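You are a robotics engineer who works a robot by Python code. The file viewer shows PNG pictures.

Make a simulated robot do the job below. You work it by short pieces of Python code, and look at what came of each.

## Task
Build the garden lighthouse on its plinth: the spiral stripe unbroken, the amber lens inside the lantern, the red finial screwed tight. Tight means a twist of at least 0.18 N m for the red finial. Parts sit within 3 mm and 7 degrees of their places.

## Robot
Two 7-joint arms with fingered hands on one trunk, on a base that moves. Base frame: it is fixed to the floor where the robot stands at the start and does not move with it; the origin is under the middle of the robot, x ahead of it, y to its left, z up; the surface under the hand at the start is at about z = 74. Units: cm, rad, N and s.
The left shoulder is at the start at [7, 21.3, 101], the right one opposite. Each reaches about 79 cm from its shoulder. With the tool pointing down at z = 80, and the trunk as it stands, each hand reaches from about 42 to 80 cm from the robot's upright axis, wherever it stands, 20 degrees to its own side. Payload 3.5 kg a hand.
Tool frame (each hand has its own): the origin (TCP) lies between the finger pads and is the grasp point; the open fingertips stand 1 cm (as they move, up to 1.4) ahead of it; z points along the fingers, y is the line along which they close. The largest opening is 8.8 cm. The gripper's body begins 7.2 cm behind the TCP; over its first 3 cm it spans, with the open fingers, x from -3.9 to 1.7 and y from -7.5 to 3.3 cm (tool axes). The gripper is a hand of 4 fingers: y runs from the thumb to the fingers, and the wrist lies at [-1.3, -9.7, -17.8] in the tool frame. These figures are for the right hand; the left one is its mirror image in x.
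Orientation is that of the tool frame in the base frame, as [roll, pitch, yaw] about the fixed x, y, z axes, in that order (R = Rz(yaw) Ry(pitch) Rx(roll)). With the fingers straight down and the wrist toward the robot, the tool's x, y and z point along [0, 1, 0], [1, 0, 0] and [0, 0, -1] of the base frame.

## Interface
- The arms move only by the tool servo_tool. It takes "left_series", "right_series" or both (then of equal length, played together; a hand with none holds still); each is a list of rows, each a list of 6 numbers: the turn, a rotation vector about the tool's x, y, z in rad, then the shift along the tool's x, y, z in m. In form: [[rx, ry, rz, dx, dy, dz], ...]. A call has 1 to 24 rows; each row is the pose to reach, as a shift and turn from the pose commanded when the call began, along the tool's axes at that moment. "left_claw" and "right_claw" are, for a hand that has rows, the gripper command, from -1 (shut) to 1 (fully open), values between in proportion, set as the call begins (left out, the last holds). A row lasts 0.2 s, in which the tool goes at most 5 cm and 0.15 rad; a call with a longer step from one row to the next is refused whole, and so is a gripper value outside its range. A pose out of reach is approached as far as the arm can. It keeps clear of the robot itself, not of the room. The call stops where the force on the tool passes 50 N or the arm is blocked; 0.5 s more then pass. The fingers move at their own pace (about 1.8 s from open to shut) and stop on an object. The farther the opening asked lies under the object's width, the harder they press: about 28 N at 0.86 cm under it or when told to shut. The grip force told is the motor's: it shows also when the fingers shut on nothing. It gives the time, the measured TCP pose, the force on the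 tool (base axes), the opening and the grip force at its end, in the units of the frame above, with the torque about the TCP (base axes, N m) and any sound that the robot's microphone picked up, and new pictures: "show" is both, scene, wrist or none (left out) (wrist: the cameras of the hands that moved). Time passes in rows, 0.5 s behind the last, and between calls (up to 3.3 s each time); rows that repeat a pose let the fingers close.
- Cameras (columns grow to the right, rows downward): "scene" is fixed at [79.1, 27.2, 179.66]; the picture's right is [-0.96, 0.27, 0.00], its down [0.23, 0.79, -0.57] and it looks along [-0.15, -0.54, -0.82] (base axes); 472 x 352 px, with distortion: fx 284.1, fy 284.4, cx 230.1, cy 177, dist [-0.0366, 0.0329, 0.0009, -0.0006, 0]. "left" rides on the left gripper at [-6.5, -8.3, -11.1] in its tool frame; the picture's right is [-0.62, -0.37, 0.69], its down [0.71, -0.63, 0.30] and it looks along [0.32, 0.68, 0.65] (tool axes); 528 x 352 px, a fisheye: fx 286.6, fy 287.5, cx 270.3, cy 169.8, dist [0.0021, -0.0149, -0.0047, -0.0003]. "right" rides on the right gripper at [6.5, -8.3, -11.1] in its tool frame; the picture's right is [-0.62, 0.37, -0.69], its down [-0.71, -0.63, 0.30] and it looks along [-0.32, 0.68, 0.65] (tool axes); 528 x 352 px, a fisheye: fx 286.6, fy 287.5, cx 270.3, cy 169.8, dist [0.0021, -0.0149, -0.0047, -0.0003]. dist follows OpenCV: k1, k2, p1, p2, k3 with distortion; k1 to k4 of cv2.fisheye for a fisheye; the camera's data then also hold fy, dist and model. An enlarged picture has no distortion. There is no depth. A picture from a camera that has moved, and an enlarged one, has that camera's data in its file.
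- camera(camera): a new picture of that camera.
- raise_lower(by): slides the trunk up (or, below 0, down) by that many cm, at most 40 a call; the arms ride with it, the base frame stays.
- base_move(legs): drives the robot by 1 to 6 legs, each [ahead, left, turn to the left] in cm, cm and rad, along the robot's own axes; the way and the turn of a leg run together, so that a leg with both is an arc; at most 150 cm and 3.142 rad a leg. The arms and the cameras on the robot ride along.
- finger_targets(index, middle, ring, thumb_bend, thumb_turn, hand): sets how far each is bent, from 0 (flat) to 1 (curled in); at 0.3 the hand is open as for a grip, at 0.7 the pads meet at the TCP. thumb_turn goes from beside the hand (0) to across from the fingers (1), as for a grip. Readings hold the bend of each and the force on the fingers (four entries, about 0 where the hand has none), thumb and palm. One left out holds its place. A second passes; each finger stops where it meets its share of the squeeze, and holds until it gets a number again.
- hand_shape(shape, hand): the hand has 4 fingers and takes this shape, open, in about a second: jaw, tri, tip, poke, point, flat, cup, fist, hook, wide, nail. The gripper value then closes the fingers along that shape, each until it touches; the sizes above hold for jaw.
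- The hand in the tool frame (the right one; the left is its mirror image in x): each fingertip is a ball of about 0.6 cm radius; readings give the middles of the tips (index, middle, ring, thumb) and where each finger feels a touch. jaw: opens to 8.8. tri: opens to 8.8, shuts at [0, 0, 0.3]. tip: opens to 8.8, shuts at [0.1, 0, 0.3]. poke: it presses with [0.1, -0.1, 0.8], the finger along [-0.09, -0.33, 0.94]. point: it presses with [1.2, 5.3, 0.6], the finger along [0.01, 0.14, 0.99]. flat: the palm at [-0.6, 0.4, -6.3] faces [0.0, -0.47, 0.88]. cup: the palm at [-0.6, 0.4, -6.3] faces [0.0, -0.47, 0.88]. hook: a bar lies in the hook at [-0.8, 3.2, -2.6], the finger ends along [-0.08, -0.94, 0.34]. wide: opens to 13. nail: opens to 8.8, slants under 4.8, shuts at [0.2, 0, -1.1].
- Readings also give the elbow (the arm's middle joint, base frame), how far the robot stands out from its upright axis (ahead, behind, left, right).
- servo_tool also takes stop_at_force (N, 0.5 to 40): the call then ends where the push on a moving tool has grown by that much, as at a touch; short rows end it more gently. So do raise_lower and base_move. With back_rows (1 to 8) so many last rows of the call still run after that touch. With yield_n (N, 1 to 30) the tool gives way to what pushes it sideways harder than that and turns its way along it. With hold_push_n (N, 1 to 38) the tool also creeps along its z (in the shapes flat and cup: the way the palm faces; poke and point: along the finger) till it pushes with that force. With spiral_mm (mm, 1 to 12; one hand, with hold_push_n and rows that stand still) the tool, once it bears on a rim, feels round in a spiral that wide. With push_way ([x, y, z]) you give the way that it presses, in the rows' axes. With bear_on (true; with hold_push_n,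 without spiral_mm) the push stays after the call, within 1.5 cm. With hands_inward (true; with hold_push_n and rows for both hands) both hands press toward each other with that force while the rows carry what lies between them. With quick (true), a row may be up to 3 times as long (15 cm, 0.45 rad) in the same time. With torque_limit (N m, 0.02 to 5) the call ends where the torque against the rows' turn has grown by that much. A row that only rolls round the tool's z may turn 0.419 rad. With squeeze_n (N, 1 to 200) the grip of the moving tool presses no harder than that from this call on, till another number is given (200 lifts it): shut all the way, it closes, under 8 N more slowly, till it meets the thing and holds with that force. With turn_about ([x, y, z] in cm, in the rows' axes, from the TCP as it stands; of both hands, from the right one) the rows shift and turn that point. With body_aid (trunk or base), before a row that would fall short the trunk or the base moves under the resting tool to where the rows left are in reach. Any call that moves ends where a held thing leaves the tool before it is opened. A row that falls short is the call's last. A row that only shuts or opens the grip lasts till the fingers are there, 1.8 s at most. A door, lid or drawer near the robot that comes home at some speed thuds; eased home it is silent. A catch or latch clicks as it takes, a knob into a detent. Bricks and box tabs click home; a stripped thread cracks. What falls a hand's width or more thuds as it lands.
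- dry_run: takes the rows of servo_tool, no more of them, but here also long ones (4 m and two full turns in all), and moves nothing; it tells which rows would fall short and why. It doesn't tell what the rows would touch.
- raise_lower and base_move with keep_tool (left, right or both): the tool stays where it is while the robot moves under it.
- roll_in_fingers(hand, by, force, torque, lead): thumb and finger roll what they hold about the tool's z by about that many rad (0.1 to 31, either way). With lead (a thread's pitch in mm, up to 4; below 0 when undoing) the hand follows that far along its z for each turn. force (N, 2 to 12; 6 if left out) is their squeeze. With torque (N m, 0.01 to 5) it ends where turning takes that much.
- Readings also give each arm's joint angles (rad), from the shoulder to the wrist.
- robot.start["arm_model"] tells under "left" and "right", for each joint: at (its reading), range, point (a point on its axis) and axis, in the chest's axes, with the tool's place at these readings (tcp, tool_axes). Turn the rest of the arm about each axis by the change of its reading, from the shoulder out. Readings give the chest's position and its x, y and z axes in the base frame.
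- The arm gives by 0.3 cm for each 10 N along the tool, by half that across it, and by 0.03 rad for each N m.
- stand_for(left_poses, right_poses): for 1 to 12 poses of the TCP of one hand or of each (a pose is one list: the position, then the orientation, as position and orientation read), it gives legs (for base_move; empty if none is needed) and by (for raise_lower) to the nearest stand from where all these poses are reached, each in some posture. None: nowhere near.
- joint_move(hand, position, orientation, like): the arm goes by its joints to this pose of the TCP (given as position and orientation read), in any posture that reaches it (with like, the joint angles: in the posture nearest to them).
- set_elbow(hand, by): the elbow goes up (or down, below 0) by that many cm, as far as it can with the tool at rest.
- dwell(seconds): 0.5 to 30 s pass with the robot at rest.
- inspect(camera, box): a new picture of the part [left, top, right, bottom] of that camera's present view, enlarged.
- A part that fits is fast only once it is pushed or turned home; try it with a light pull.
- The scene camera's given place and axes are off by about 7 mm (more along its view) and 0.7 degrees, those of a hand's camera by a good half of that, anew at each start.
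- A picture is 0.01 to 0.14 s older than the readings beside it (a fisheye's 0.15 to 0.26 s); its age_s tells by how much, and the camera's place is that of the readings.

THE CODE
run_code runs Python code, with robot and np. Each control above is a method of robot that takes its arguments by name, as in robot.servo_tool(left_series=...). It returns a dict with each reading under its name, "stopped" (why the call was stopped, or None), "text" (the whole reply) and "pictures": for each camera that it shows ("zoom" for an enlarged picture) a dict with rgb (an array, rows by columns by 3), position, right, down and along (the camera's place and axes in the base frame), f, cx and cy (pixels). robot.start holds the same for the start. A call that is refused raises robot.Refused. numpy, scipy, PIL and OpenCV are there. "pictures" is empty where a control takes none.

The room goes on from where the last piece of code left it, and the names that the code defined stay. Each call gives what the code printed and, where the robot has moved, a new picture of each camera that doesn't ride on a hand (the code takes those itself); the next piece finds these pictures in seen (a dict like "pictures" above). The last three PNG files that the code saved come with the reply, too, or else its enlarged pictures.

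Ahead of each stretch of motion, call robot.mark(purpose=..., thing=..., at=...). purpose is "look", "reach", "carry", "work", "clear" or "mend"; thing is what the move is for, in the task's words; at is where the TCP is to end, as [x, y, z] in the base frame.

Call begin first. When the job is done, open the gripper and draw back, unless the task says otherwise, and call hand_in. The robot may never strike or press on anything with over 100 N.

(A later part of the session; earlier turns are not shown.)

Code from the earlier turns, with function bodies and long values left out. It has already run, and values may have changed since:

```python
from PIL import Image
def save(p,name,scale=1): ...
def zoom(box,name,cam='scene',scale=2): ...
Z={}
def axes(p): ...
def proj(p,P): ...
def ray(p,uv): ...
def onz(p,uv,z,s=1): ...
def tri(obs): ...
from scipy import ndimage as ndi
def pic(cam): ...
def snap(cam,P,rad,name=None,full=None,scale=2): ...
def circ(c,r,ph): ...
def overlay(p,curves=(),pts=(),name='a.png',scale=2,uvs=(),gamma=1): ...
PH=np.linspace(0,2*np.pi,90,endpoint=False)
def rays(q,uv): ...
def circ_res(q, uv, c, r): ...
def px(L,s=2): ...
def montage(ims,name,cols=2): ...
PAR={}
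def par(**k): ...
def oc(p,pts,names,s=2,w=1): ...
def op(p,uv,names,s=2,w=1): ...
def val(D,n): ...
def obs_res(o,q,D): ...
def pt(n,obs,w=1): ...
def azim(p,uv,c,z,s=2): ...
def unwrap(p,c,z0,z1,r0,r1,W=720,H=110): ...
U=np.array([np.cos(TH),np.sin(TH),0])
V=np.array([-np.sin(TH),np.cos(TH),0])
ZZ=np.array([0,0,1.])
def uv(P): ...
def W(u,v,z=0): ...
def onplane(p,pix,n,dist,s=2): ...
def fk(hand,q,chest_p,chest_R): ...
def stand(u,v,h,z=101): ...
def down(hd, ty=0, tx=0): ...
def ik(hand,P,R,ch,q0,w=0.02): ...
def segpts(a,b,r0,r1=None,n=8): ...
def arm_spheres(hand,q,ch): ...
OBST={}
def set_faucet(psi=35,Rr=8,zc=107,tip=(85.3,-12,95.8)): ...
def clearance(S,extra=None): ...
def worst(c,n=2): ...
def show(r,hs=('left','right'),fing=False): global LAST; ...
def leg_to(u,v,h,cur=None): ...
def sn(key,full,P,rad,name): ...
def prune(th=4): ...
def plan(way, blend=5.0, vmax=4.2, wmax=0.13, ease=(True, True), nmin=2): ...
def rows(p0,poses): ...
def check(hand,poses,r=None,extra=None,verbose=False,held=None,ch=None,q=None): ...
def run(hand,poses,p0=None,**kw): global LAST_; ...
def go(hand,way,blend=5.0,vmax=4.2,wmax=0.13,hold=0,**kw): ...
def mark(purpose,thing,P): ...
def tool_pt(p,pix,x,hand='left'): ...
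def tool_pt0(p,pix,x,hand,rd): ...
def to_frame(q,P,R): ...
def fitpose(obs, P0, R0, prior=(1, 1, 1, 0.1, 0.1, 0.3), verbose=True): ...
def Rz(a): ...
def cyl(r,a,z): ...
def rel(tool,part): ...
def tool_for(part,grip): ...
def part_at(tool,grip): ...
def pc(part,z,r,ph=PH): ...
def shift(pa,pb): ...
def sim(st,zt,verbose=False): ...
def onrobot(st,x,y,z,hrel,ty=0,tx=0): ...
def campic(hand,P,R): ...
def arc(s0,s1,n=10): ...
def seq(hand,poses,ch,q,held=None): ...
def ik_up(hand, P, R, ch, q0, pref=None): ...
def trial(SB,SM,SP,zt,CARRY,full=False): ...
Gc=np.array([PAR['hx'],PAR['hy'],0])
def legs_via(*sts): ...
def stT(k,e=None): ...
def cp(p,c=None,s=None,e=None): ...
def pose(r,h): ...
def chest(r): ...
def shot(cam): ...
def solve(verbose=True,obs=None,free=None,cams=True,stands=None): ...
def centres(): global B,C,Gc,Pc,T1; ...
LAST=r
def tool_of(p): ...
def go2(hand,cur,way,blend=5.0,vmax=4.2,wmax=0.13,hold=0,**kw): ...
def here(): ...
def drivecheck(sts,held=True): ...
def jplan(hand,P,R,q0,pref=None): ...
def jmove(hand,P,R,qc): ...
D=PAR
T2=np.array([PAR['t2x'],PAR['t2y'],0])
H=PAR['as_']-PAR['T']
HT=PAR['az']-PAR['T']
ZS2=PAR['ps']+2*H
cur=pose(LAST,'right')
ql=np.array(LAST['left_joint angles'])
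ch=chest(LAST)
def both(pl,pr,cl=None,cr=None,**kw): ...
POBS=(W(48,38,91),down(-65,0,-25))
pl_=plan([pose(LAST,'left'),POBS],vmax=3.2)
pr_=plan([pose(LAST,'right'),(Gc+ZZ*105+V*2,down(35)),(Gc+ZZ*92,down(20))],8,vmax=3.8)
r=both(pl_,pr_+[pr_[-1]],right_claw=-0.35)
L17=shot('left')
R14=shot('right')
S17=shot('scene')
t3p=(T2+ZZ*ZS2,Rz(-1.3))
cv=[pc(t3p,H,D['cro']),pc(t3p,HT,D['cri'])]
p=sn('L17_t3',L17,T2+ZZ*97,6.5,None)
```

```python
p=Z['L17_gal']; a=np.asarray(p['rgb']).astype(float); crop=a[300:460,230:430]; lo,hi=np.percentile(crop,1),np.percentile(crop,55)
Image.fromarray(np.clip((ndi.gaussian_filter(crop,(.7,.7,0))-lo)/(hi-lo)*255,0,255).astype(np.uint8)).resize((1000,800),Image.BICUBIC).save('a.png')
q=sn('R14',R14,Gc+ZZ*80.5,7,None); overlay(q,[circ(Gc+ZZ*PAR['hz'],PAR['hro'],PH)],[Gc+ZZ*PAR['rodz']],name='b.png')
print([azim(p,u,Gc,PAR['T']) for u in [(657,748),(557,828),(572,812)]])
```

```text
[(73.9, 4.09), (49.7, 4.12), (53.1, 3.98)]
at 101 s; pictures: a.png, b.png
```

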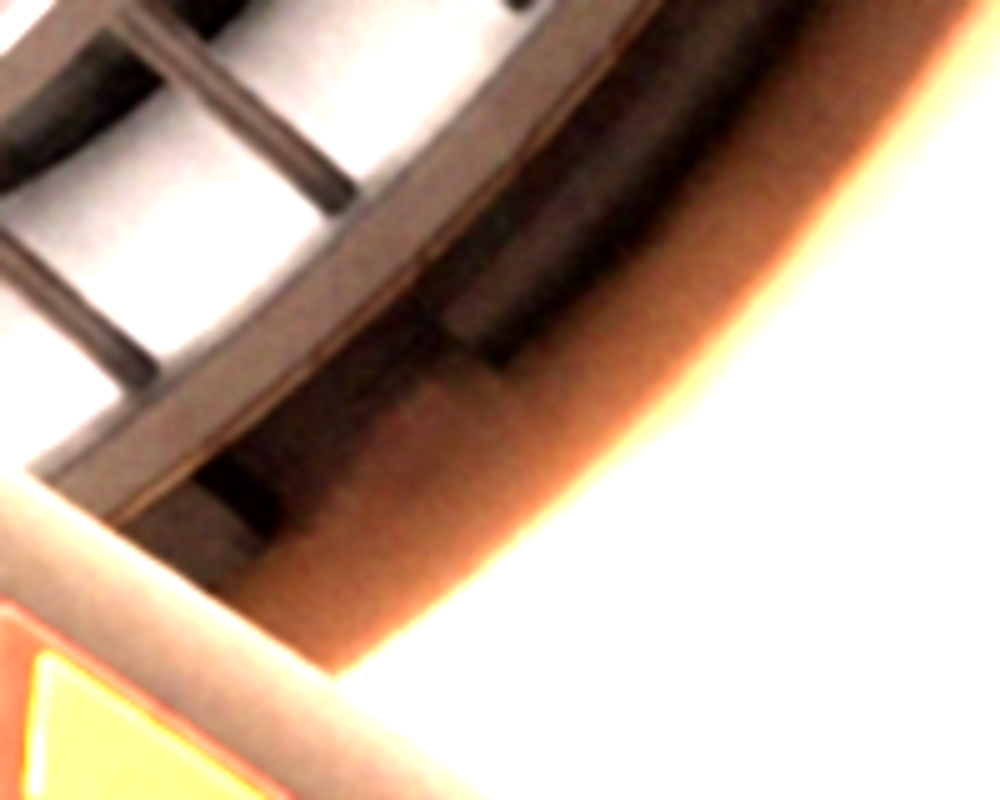

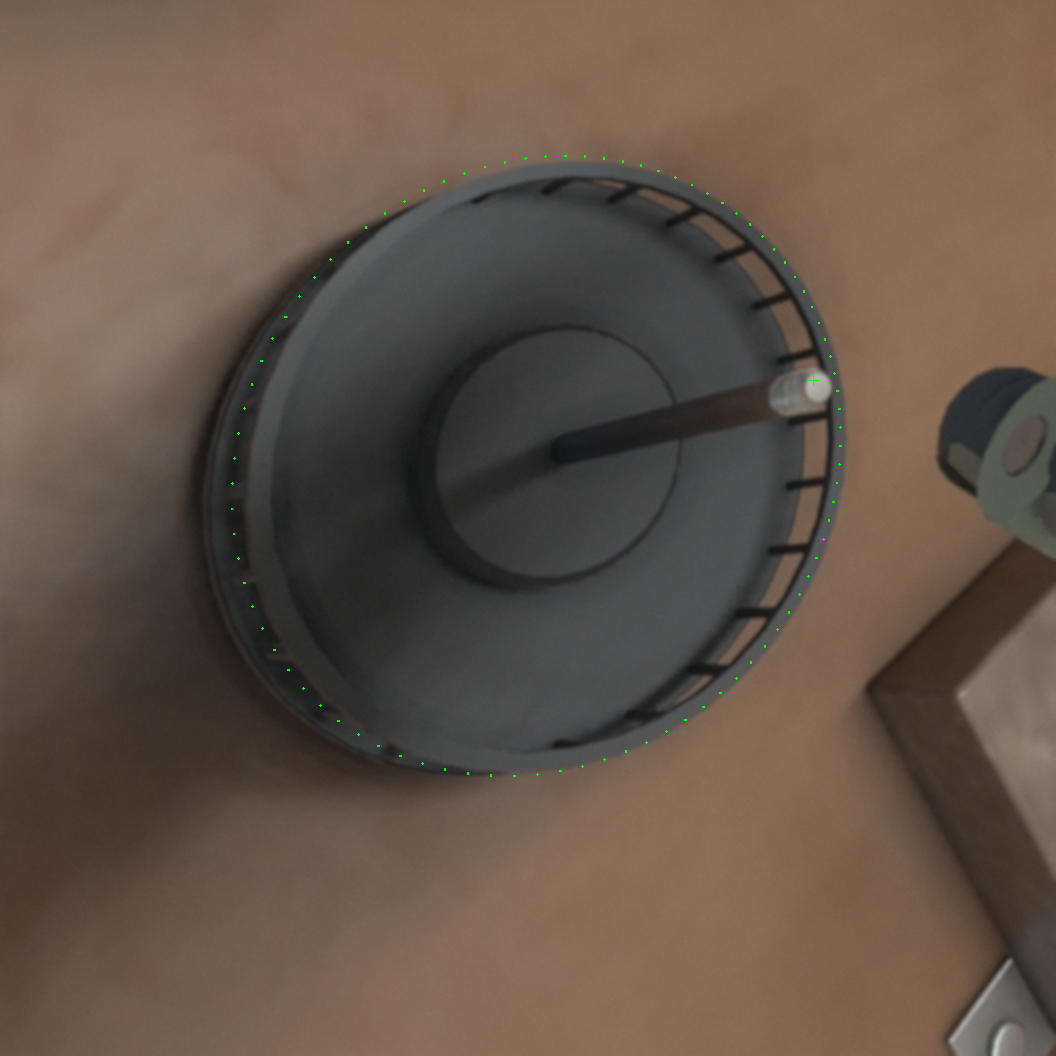

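```python
p=Z['R14']; op(p,(817,385),('rodx','rody','rodz'))
oc(p,[(570,161),(720,204),(810,305),(846,440),(810,590),(700,712),(530,772),(380,738),(280,640),(249,490),(290,335),(400,218)],('hx','hy','hz','hro'))
op(p,(957,693),('fb1x','fb1y','fb1z'))
par(t3x=T2[0],t3y=T2[1]); T3I=('t3x','t3y','ps+2*(as_-T)+az-T','cri'); T3O=('t3x','t3y','ps+3*(as_-T)','cro')
oc(Z['S17'],[(314,245),(355,150),(475,102),(600,148),(658,250),(615,354),(495,396),(375,351)],T3I); oc(Z['S17'],[(262,290),(340,414),(490,468),(620,430),(690,230)],T3O)
oc(Z['L17_t3'],[(238,688),(372,470),(500,283),(584,181)],T3O)
p=Z['L17_gal']; op(p,(4,95),('rodx','rody','rodz')); oc(p,[(665,147),(720,177),(735,250),(500,223),(330,395),(200,565)],('hx','hy','hz','hro'))
r=solve(verbose=False); prune(); r=solve(); centres(); D=PAR
T3=np.array([PAR['t3x'],PAR['t3y'],0]); H=PAR['as_']-PAR['T']; ZS3=PAR['ps']+3*H; print(uv(T3),ZS3)
print('notch',[azim(p,u,Gc,PAR['T']) for u in [(662,748),(567,818)]],'posts',[azim(Z['R14'],u,Gc,PAR['hd']) for u in [(788,486),(771,550),(738,613),(781,360),(755,306),(718,260),(669,223)]])
print('t3 keys',[azim(Z['S17'],u,T3,ZS3+.65) for u in [(296,184),(280,222),(688,297),(677,334)]])
Rg=down(-15); cur=tool_of(R14); Pg=Gc-Rg@[-0.02,0,0]+ZZ*82.5
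ps=plan([cur,(Pg+ZZ*4.8,Rg)],vmax=2); check('right',ps+[(Pg,Rg)])
r=run('right',ps+[ps[-1]],p0=cur)
```

```text
T 74.15; lx 71.37; ly 7.35; lz 77.69; lr 1.45; lh 0.38; gx 64.13; gy -4.55; gz 79.57; gri 2.48; gro 2.86; rx 80.15; ry -11.65; rz 78.28; rr 1.19; rh 0.38; rR 4.28; rZ 74.97; px_ 57.70; py -18.34; pz 78.10; pri 5.48; pR 8.40; ax 94.69; ay 0.05; az 82.58; ari 4.71; aR 6.36; aro 5.57; as_ 81.60; winx 88.70; winy 0.26; winz 78.55; rodx 47.10; rody -34.84; rodz 85.85; fb1x 45.68; fb1y -44.43; fb1z 77.84; fb2x 57.24; fb2y -51.87; fb2z 77.85; bx 67.74; by -71.38; bz 82.56; bri 3.90; bR 5.57; bro 4.77; bs 81.55; cx_ 54.40; cy_ -95.90; cz 82.60; cri 3.10; cR 4.78; cro 3.97; cs 81.62; hx 47.09; hy -34.84; hz 77.90; hro 5.32; hd 76.02; hb 2.31; hbz 76.71; hdR 5.43; fx 34.07; fy -51.04; fr0 1.10; fr1 1.40; fz1 76.48; fzt 77.82; ps 77.18; pro 6.35; bc1x 86.19; bc1y -15.43; bc1z 74.51; bc2x 76.10; bc2y -58.62; bc2z 100.46; t1x 57.63; t1y -18.28; t2x 57.73; t2y -18.31; t3x 57.62; t3y -18.36
scene [-2.506  4.817  3.036] [-0.472  0.384 -0.346] sd [0.879 1.102 1.061 0.129 0.113 0.109]
left [-1.606 -3.413 -1.064] [-0.028 -0.195 -0.556] sd [1.046 0.907 0.972 0.07  0.056 0.065]
right [ 5.865 -2.796 -4.825] [0.073 0.007 0.065] sd [1.235 1.182 1.099 0.066 0.064 0.078]
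stands {1: [0.03, 0.07, -0.47], 2: [-0.09, 0.41, -0.23], 3: [-0.23, -0.13, 2.07], 4: [-0.14, 0.26, 1.84], 5: [-0.08, 0.12, -0.88]} [0.071 0.078 0.001 0.092 0.162 0.002 0.101 0.119 0.002 0.204 0.216 0.003 0.086 0.09  0.002]
bad right1 ('fx', 'fy', 'fzt') [-5.   1.8 -0.4]
B [ 95.506 -23.726   0.   ] C [ 97.452 -51.573   0.   ] Pc [58.507 15.583  0.   ] T1 [58.414 15.599  0.   ] G [58.442 -4.031  0.   ]
[58.453 15.526  0.   ] 99.52961762712937
notch [(72.4, 4.25), (50.1, 4.14)] posts [(-74.7, 5.13), (-89.6, 5.13), (-104.8, 5.13), (-44.5, 5.2), (-29.7, 5.18), (-15.0, 5.18), (0.1, 5.19)]
t3 keys [(-40.5, 3.66), (-26.9, 3.71), (150.8, 3.68), (138.2, 3.7)]
ik err 0.00 q end [ 2.095 -0.162  0.043  2.006  0.242  0.503  0.486] [(-0.1, 'gallery', 'wrist'), (5.8, 'tower', 'cam'), (6.7, 'table', 'fing'), (12.8, 'faucet', 'fing'), (15.6, 'board', 'fing')]
t 102.8 stopped: None base [ 9.586 15.835] -0.3 chest z 116.94 {}
  right uv [58.31  -4.239 86.96 ] hd -15.1 z [-0.007  0.003 -1.   ] F [0.3, 0.2, -0.5] M [0.02, 0.0, 0.02] w 2.94 grip 0.1 q [2.262, -0.145, 0.052, 2.096, 0.213, 0.428, 0.452] elb [ 40.863  -1.31  133.39 ]
   tips [[0.65, 1.96, 0.31], [-0.71, 1.97, 0.25], [-2.09, -0.53, -4.63], [0.05, -2.11, 0.22]] bend [0.57, 0.57, 0.95, 0.56, 1.0] ff [0.0, 0.0, 0.0, 0.0, 0.0, 0.0] {}
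at 103 s; pictures: scene
```

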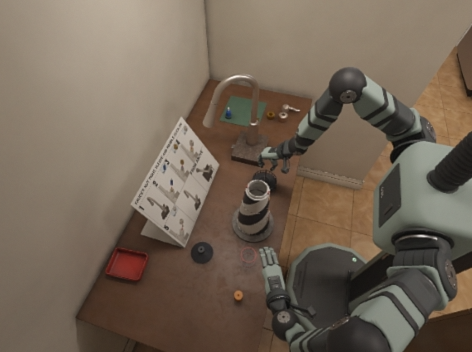

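```python
R15=shot('right'); L18=shot('left'); S18=shot('scene'); cur=tool_of(R15); tips=[cur[0]+cur[1]@np.array(t) for t in LAST['right_fingertips']]
top=Gc+ZZ*PAR['rodz']
p=sn('R15',R15,top+ZZ*.3,4,None); overlay(p,pts=tips+[top],name='a.png')
p=sn('L18',L18,top+ZZ*1,4.5,None); overlay(p,pts=tips+[top],name='b.png')
p=sn('S18',S18,top+ZZ*1,5,None); overlay(p,pts=tips+[top],name='c.png')
```

```text
at 103 s; pictures: a.png, b.png, c.png
```

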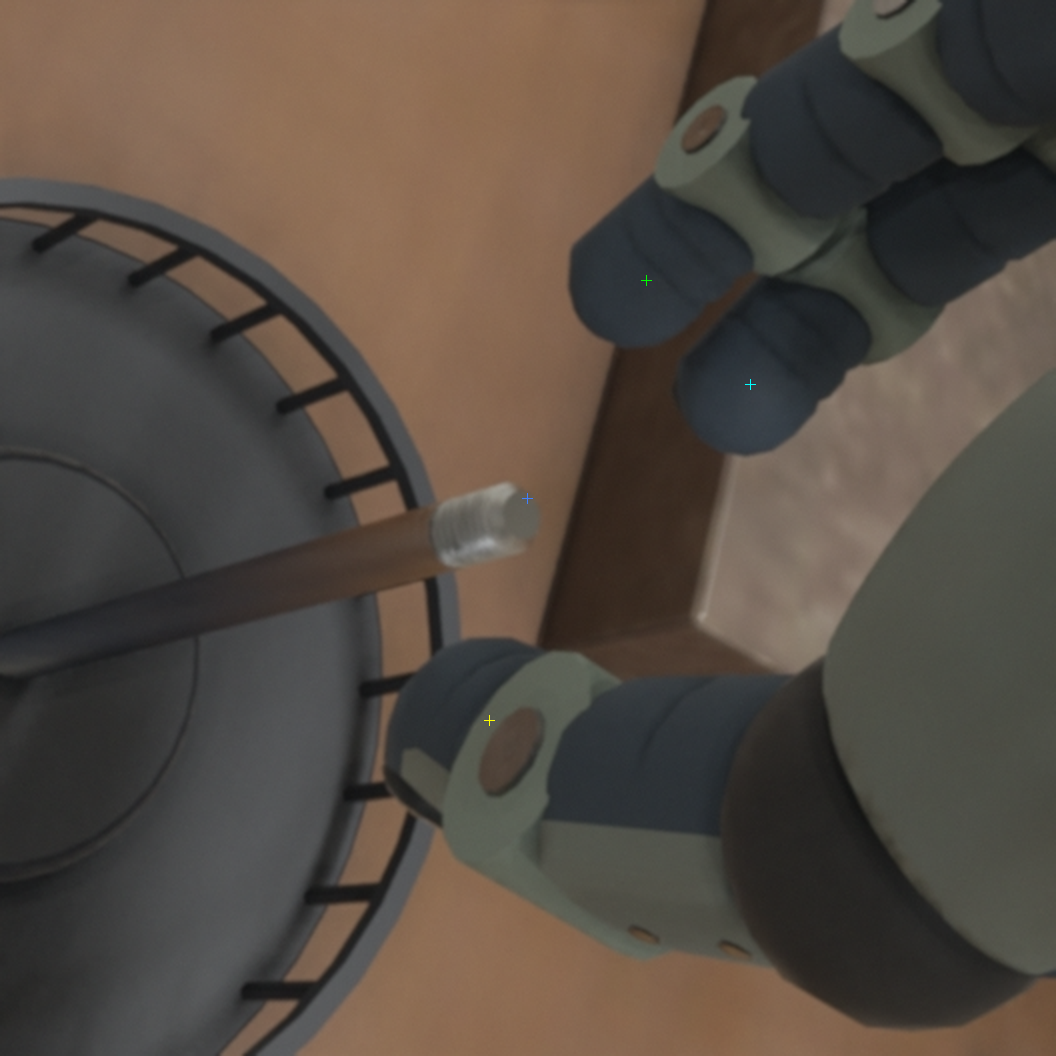

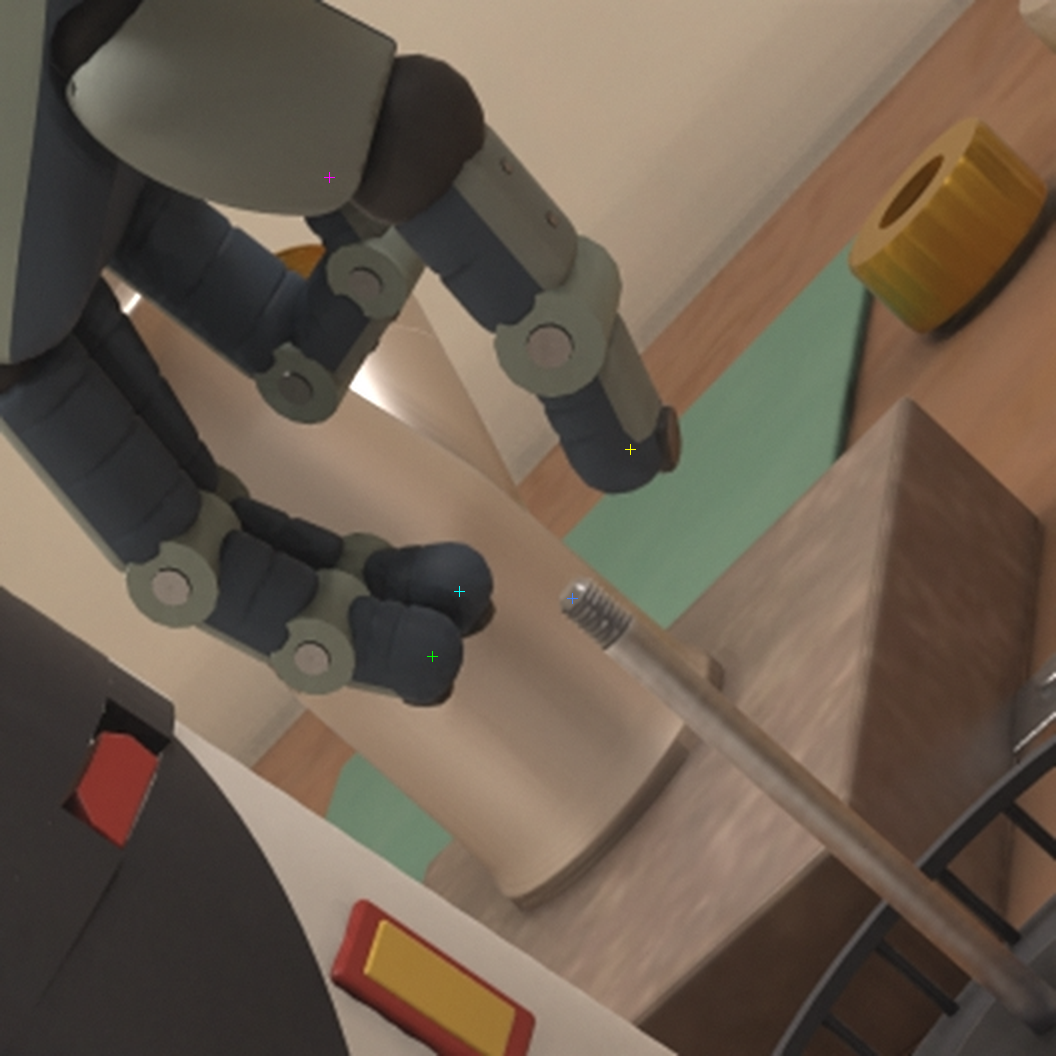

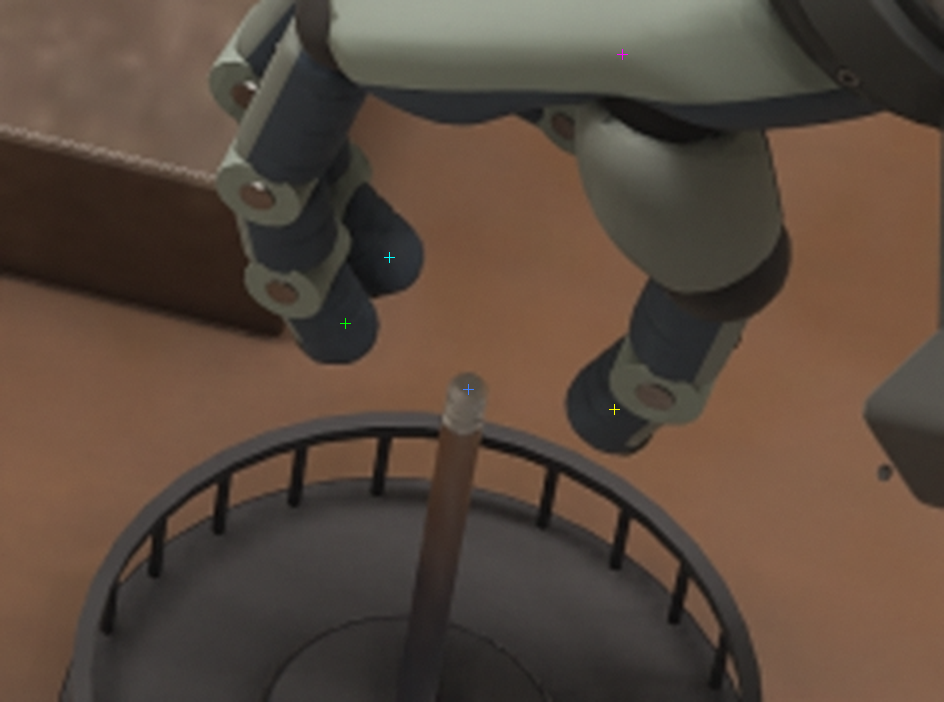

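```python
a,b_,c_=cp(Z['R15']),cp(Z['L18']),cp(Z['S18'])
def tl(obs): X,e=tri(obs); return cur[1].T@(X-cur[0]),e
rod=tl([(a,(520,513),2),(b_,(574,597),2),(c_,(467,387),2)]); ix=tl([(a,(638,278),2),(b_,(415,655),2),(c_,(336,322),2)]); md=tl([(a,(745,386),2),(b_,(447,587),2),(c_,(385,255),2)]); th=tl([(a,(474,722),2),(b_,(618,441),2),(c_,(611,406),2)])
print(rod,ix,md,th)
print('right cam only',cur[1].T@(onz(a,(520,513),PAR['rodz'],2)-cur[0]))
off=rod[0]-((ix[0]+md[0])/2+th[0])/2; print(off)
Pg=cur[0]+cur[1]@[off[0],off[1],0]; Pg[2]=82.5
mark('reach','gallery with its rod',Pg)
r=go2('right',cur,[(Pg,down(-15))],vmax=1.2,stop_at_force=4)
if not r['stopped']:
    r=robot.servo_tool(right_series=[[0,0,0,0,0,0]]*2,right_claw=-1,squeeze_n=18); show(r,('right',),True)
```

```text
(array([0.143, 0.082, 1.18 ]), [0.09, 0.04, 0.06]) (array([0.793, 1.97 , 0.165]), [0.14, 0.09, 0.08]) (array([-0.614,  1.94 ,  0.112]), [0.11, 0.06, 0.06]) (array([ 0.207, -2.185,  0.015]), [0.11, 0.03, 0.1])
right cam only [ 0.189 -0.056  1.138]
[-0.005  0.197  1.103]
t 105.2 stopped: None base [ 9.586 15.835] -0.3 chest z 116.94 {}
  right uv [58.331 -4.142 82.66 ] hd -15.2 z [-0.     0.005 -1.   ] F [-0.9, 0.3, -0.4] M [-0.03, 0.03, 0.01] w 2.94 grip 0.0 q [2.108, -0.154, 0.042, 2.021, 0.236, 0.51, 0.48] elb [ 43.166  -1.145 129.27 ]
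   tips [[0.65, 1.96, 0.31], [-0.71, 1.97, 0.25], [-2.09, -0.53, -4.63], [0.05, -2.11, 0.22]] bend [0.57, 0.57, 0.95, 0.56, 1.0] ff [0.0, 0.0, 0.1, 0.0, 0.0, 0.0] {}
t 107.3 stopped: None base [ 9.586 15.835] -0.3 chest z 116.94 {}
  right uv [58.311 -4.167 82.66 ] hd -15.2 z [-0.003  0.004 -1.   ] F [0.6, 0.3, 0.4] M [-0.01, 0.01, 0.02] w 0.0 grip 16.7 q [2.108, -0.154, 0.042, 2.021, 0.237, 0.508, 0.48] elb [ 43.166  -1.145 129.27 ]
   tips [[0.39, -0.39, 0.09], [-0.89, -0.05, 0.02], [-2.15, -0.6, -4.95], [-0.34, -0.16, 0.0]] bend [0.72, 0.73, 0.97, 0.71, 1.0] ff [1.5, 0.1, 0.0, 0.0, 0.0, 0.1] {'right_touch': [[-0.07, 0.39, -2.27], None, None, None]}
at 107 s; pictures: scene
```

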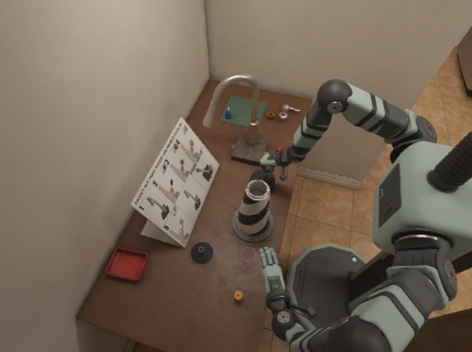

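```python
R16=shot('right'); L19=shot('left'); S19=shot('scene'); cur=tool_of(R16); tips=[cur[0]+cur[1]@np.array(t) for t in LAST['right_fingertips']]
cv=[circ(Gc+ZZ*PAR['hz'],PAR['hro'],PH)]
p=sn('R16',R16,Gc+ZZ*81.5,6,None); overlay(p,cv,tips+[top],name='a.png')
p=sn('L19',L19,Gc+ZZ*81.5,7,None); overlay(p,cv,tips+[top],name='b.png')
p=sn('S19',S19,Gc+ZZ*81.5,7,None); overlay(p,cv,tips+[top],name='c.png')
```

```text
at 107 s; pictures: a.png, b.png, c.png
```

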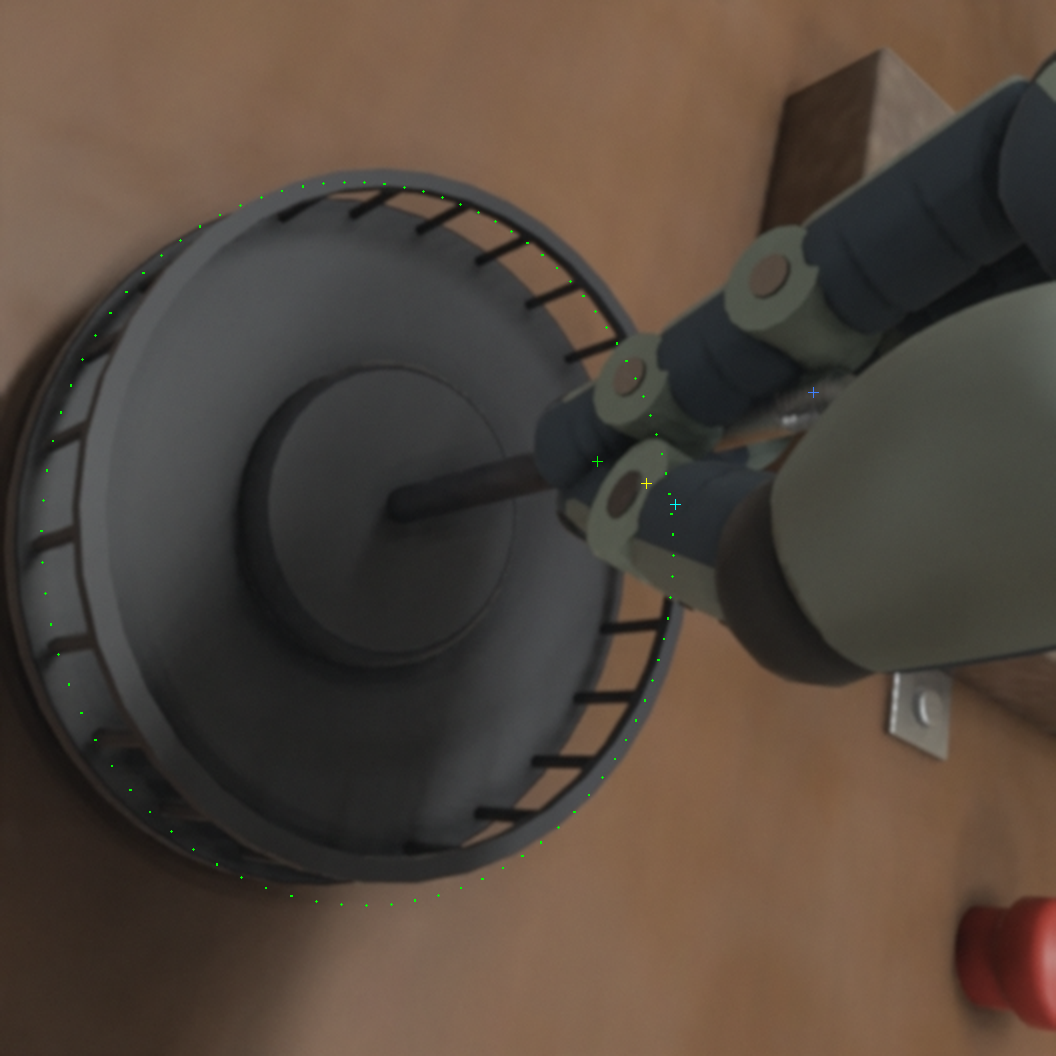

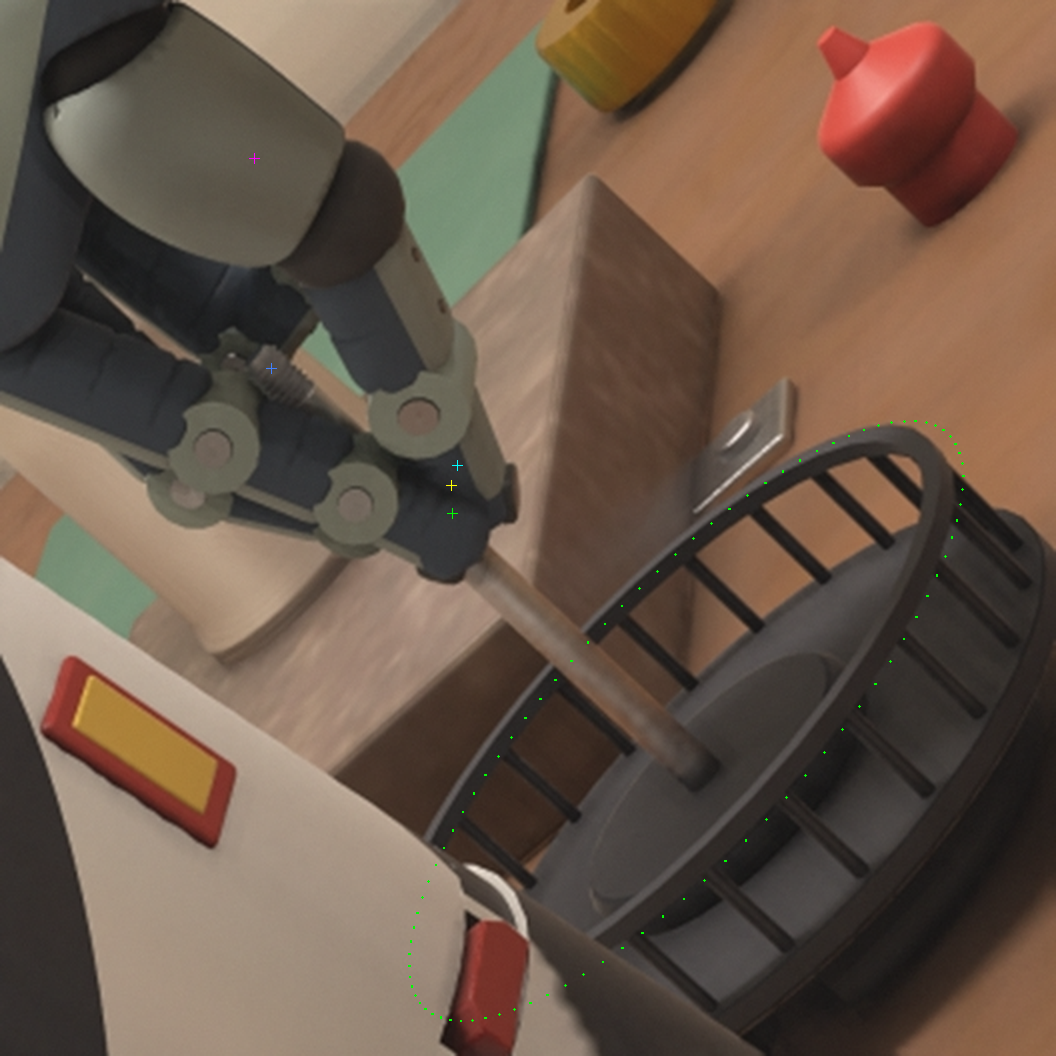

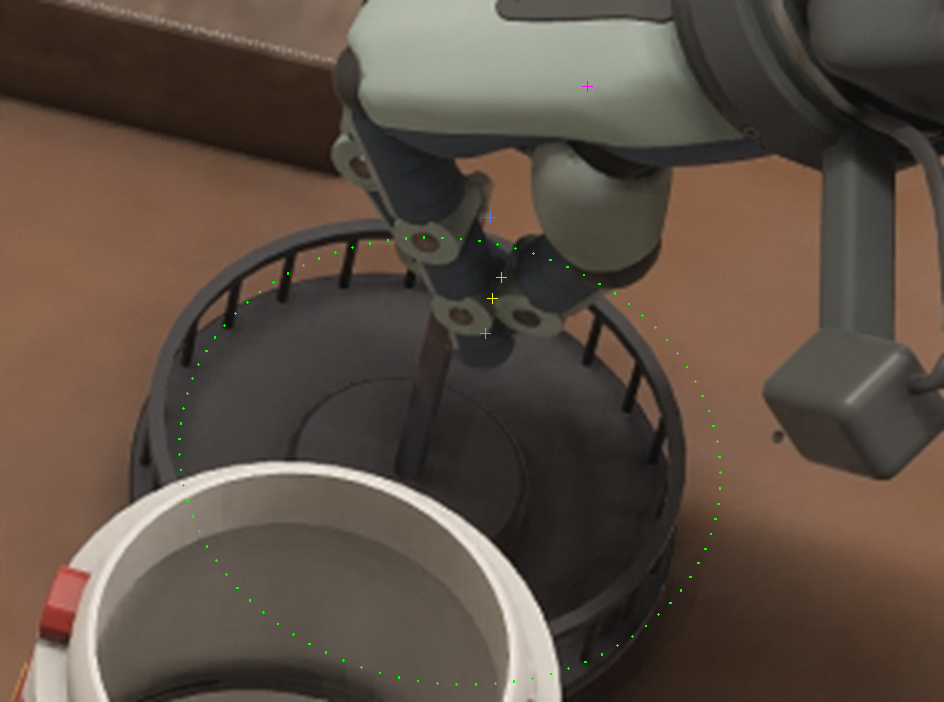

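```python
mark('mend','gallery with its rod',cur[0]+ZZ*4.7)
r=robot.servo_tool(right_series=[[0,0,0,0,0,0]],right_claw=0.0); show(r,('right',),True)
cur=pose(LAST,'right')
r=go('right',[(cur[0]+ZZ*4.9,cur[1])],vmax=2)
r=robot.hand_shape(shape='tip',hand='right'); show(r,('right',),True)
```

```text
t 108.6 stopped: None base [ 9.586 15.835] -0.3 chest z 116.94 {}
  right uv [58.309 -4.144 82.66 ] hd -15.2 z [-0.003  0.004 -1.   ] F [-0.6, 0.0, 0.4] M [0.0, -0.02, -0.02] w 4.55 grip 0.0 q [2.108, -0.152, 0.042, 2.023, 0.236, 0.51, 0.48] elb [ 43.166  -1.145 129.27 ]
   tips [[0.69, 2.84, 0.38], [-0.68, 2.83, 0.34], [-2.13, -0.54, -4.65], [-0.03, -2.85, 0.34]] bend [0.49, 0.5, 0.95, 0.52, 1.0] ff [0.0, 0.1, 0.0, 0.1, 0.1, 0.0] {}
t 109.9 stopped: None base [ 9.586 15.835] -0.3 chest z 116.94 {}
  right uv [58.541 -4.341 87.66 ] hd -15.2 z [-0.003  0.004 -1.   ] F [-1.0, 0.3, 0.2] M [0.03, 0.0, 0.01] w 4.5 grip 0.0 q [2.281, -0.138, 0.054, 2.103, 0.211, 0.422, 0.445] elb [ 40.503  -1.433 133.72 ]
   tips [[0.69, 2.84, 0.38], [-0.68, 2.83, 0.34], [-2.13, -0.54, -4.65], [-0.03, -2.85, 0.34]] bend [0.5, 0.5, 0.95, 0.52, 1.0] ff [0.0, 0.0, 0.0, 0.0, 0.1, 0.1] {}
t 110.8 stopped: None base [ 9.586 15.835] -0.3 chest z 116.94 {}
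  right uv [58.549 -4.335 87.65 ] hd -15.2 z [-0.003  0.004 -1.   ] F [-0.6, -0.2, -0.2] M [0.0, 0.01, -0.01] w 8.57 grip 0.0 q [2.281, -0.138, 0.054, 2.103, 0.211, 0.422, 0.445] elb [ 40.503  -1.433 133.72 ]
   tips [[0.03, 4.74, 0.19], [-0.77, -0.31, -3.52], [-2.13, -0.54, -4.65], [0.0, -5.01, 0.11]] bend [0.31, 0.9, 0.95, 0.33, 0.97] ff [0.0, 0.1, 0.0, 0.0, 0.0, 0.1] {}
at 111 s; pictures: scene
```

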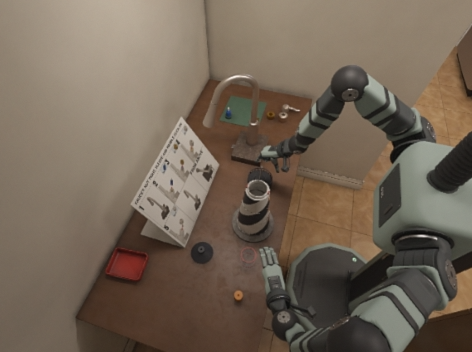

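```python
R17=shot('right'); L20=shot('left'); S20=shot('scene'); cur=tool_of(R17); tips=[cur[0]+cur[1]@np.array(t) for t in LAST['right_fingertips']]
p=sn('R17',R17,Gc+ZZ*81,7,None); overlay(p,cv,[top],name='a.png')
p=sn('L20',L20,Gc+ZZ*80.5,7.5,None); overlay(p,cv,tips+[top],name='b.png',gamma=.6)
p=sn('S20',S20,Gc+ZZ*81.5,7,None); overlay(p,cv,tips+[top],name='c.png')
```

```text
at 111 s; pictures: a.png, b.png, c.png
```

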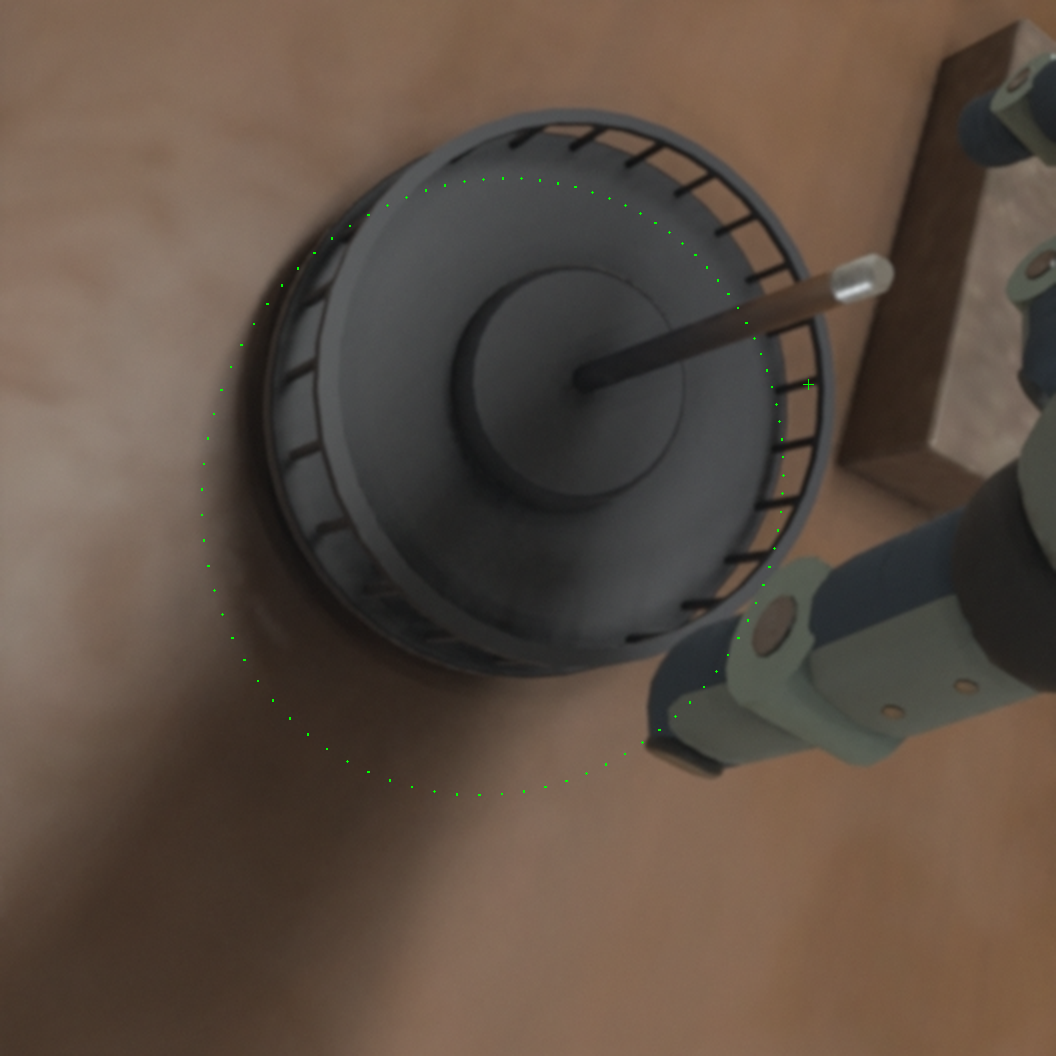

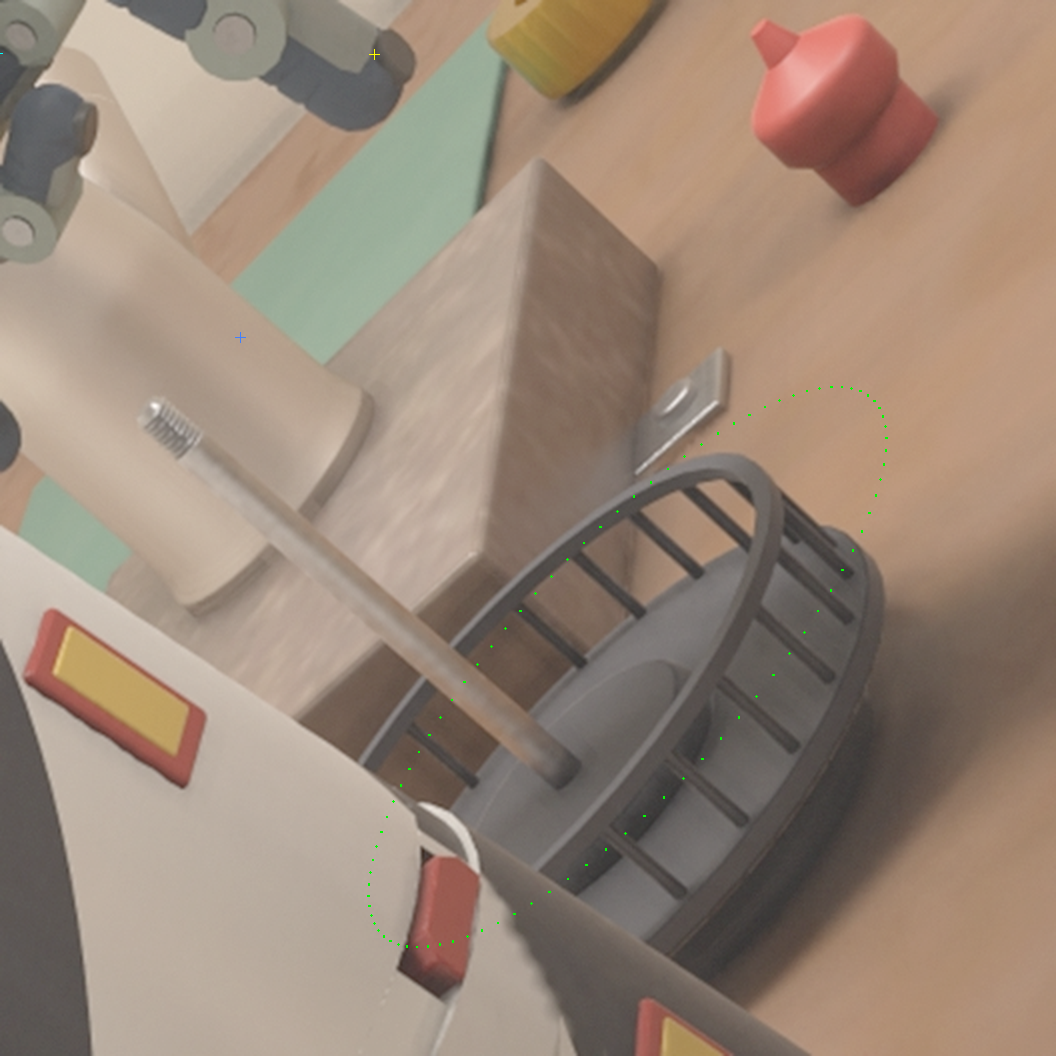

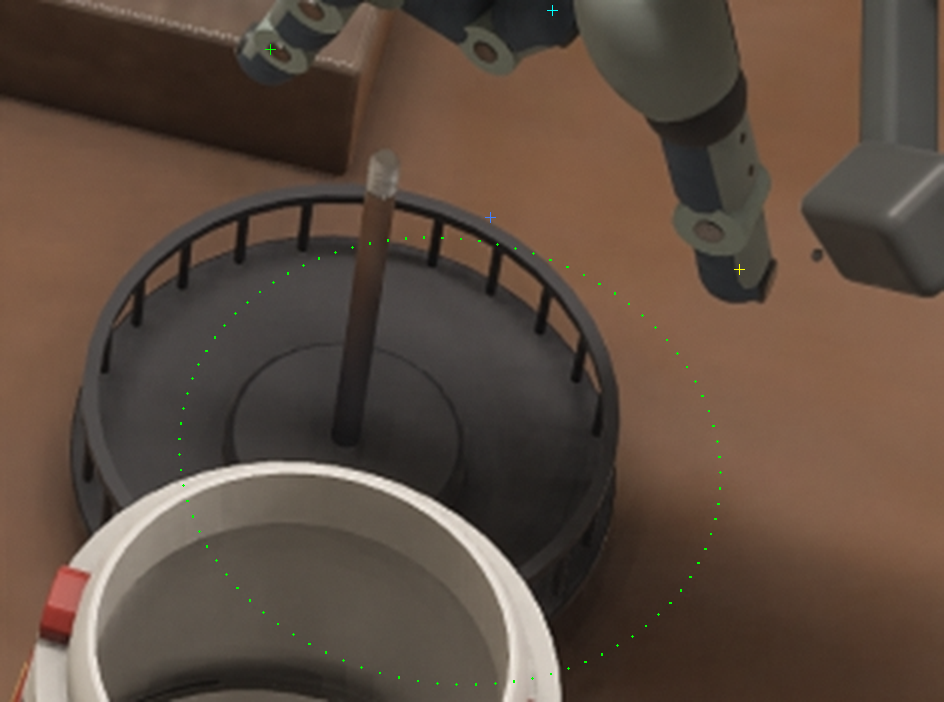

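```python
D=PAR; GZ=dict(rod=D['rodz']-D['T'],rail=D['hz']-D['T'],deck=D['hd']-D['T'],boss=D['hbz']-D['T']); print(GZ)
p=Z['R17']
ob=[('p',p,(879,272),(0,0,GZ['rod'])),('c',p,[(570,109),(700,146),(790,235),(834,400),(805,525),(530,667),(420,620),(345,525),(319,390),(350,240),(440,148)],(GZ['rail'],D['hro'])),
('p',Z['L20'],(150,408),(0,0,GZ['rod'])),('p',Z['S20'],(385,160),(0,0,GZ['rod'])),('c',Z['S20'],[(84,390),(130,273),(230,201),(330,185),(520,250),(600,345),(617,420)],(GZ['rail'],D['hro']))]
g=fitpose(ob,Gc+U*2+ZZ*D['T'],Rz(92.75),prior=(3,3,.05,.002,.002,.001))
print('posts',[azim(p,u,g[0],D['hd']) for u in [(777,449),(759,506),(728,560),(779,390),(749,280),(718,232),(678,193),(628,164)]])
Rg=down(-15); top=g[0]+ZZ*GZ['rod']; Pg=top-Rg@[0.1,0,0]+ZZ*1.45
mark('mend','gallery with its rod',Pg-ZZ*2.8)
r=go2('right',cur,[(Pg,Rg)],vmax=.8,hold=4,right_claw=-0.62)
```

```text
{'rod': np.float64(11.693885873660093), 'rail': np.float64(3.7439906256076796), 'deck': np.float64(1.8658852568022866), 'boss': np.float64(2.559712262508441)}
fit [60.595 -4.702 74.186] axis [-0.002  0.001  1.   ] az 92.7 sd [0.014 0.02  0.025 0.002 0.002 0.001] rms [0.3, 2.5, 0.8, 1.1, 2.7]
posts [(-114.5, 5.25), (-129.5, 5.2), (-144.8, 5.18), (-99.6, 5.21), (-69.7, 5.18), (-54.6, 5.2), (-39.8, 5.2), (-24.6, 5.18)]
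t 112.9 stopped: None base [ 9.586 15.835] -0.3 chest z 116.94 {}
  right uv [60.458 -4.708 87.15 ] hd -15.2 z [-0.003  0.004 -1.   ] F [-0.3, -0.2, 0.8] M [-0.03, 0.02, -0.02] w 1.76 grip 0.1 q [2.246, -0.122, 0.035, 2.021, 0.194, 0.382, 0.412] elb [ 41.11  -2.03 132.93]
   tips [[0.02, 1.33, 0.26], [-0.71, -0.23, -3.98], [-2.2, -0.67, -4.58], [0.0, -1.51, 0.2]] bend [0.64, 0.93, 0.95, 0.62, 1.0] ff [0.0, 0.0, 0.0, 0.1, 0.0, 0.0] {}
at 113 s; pictures: scene
```

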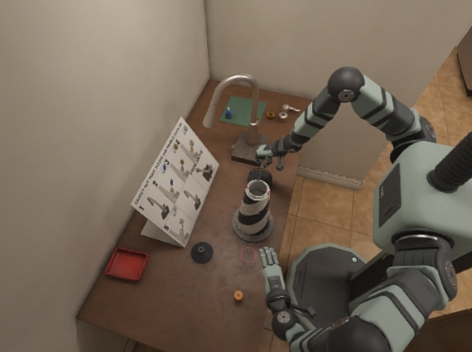

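```python
R18=shot('right'); L21=shot('left'); S21=shot('scene'); cur=tool_of(R18); tips=[cur[0]+cur[1]@np.array(t) for t in LAST['right_fingertips']]
p=sn('R18',R18,top+ZZ*.3,3.5,None); overlay(p,pts=tips+[top],name='a.png')
p=sn('L21',L21,top+ZZ*1,4.5,None); overlay(p,pts=tips+[top],name='b.png')
p=sn('S21',S21,top+ZZ*1,5,None); overlay(p,pts=tips+[top],name='c.png')
```

```text
at 113 s; pictures: a.png, b.png, c.png
```

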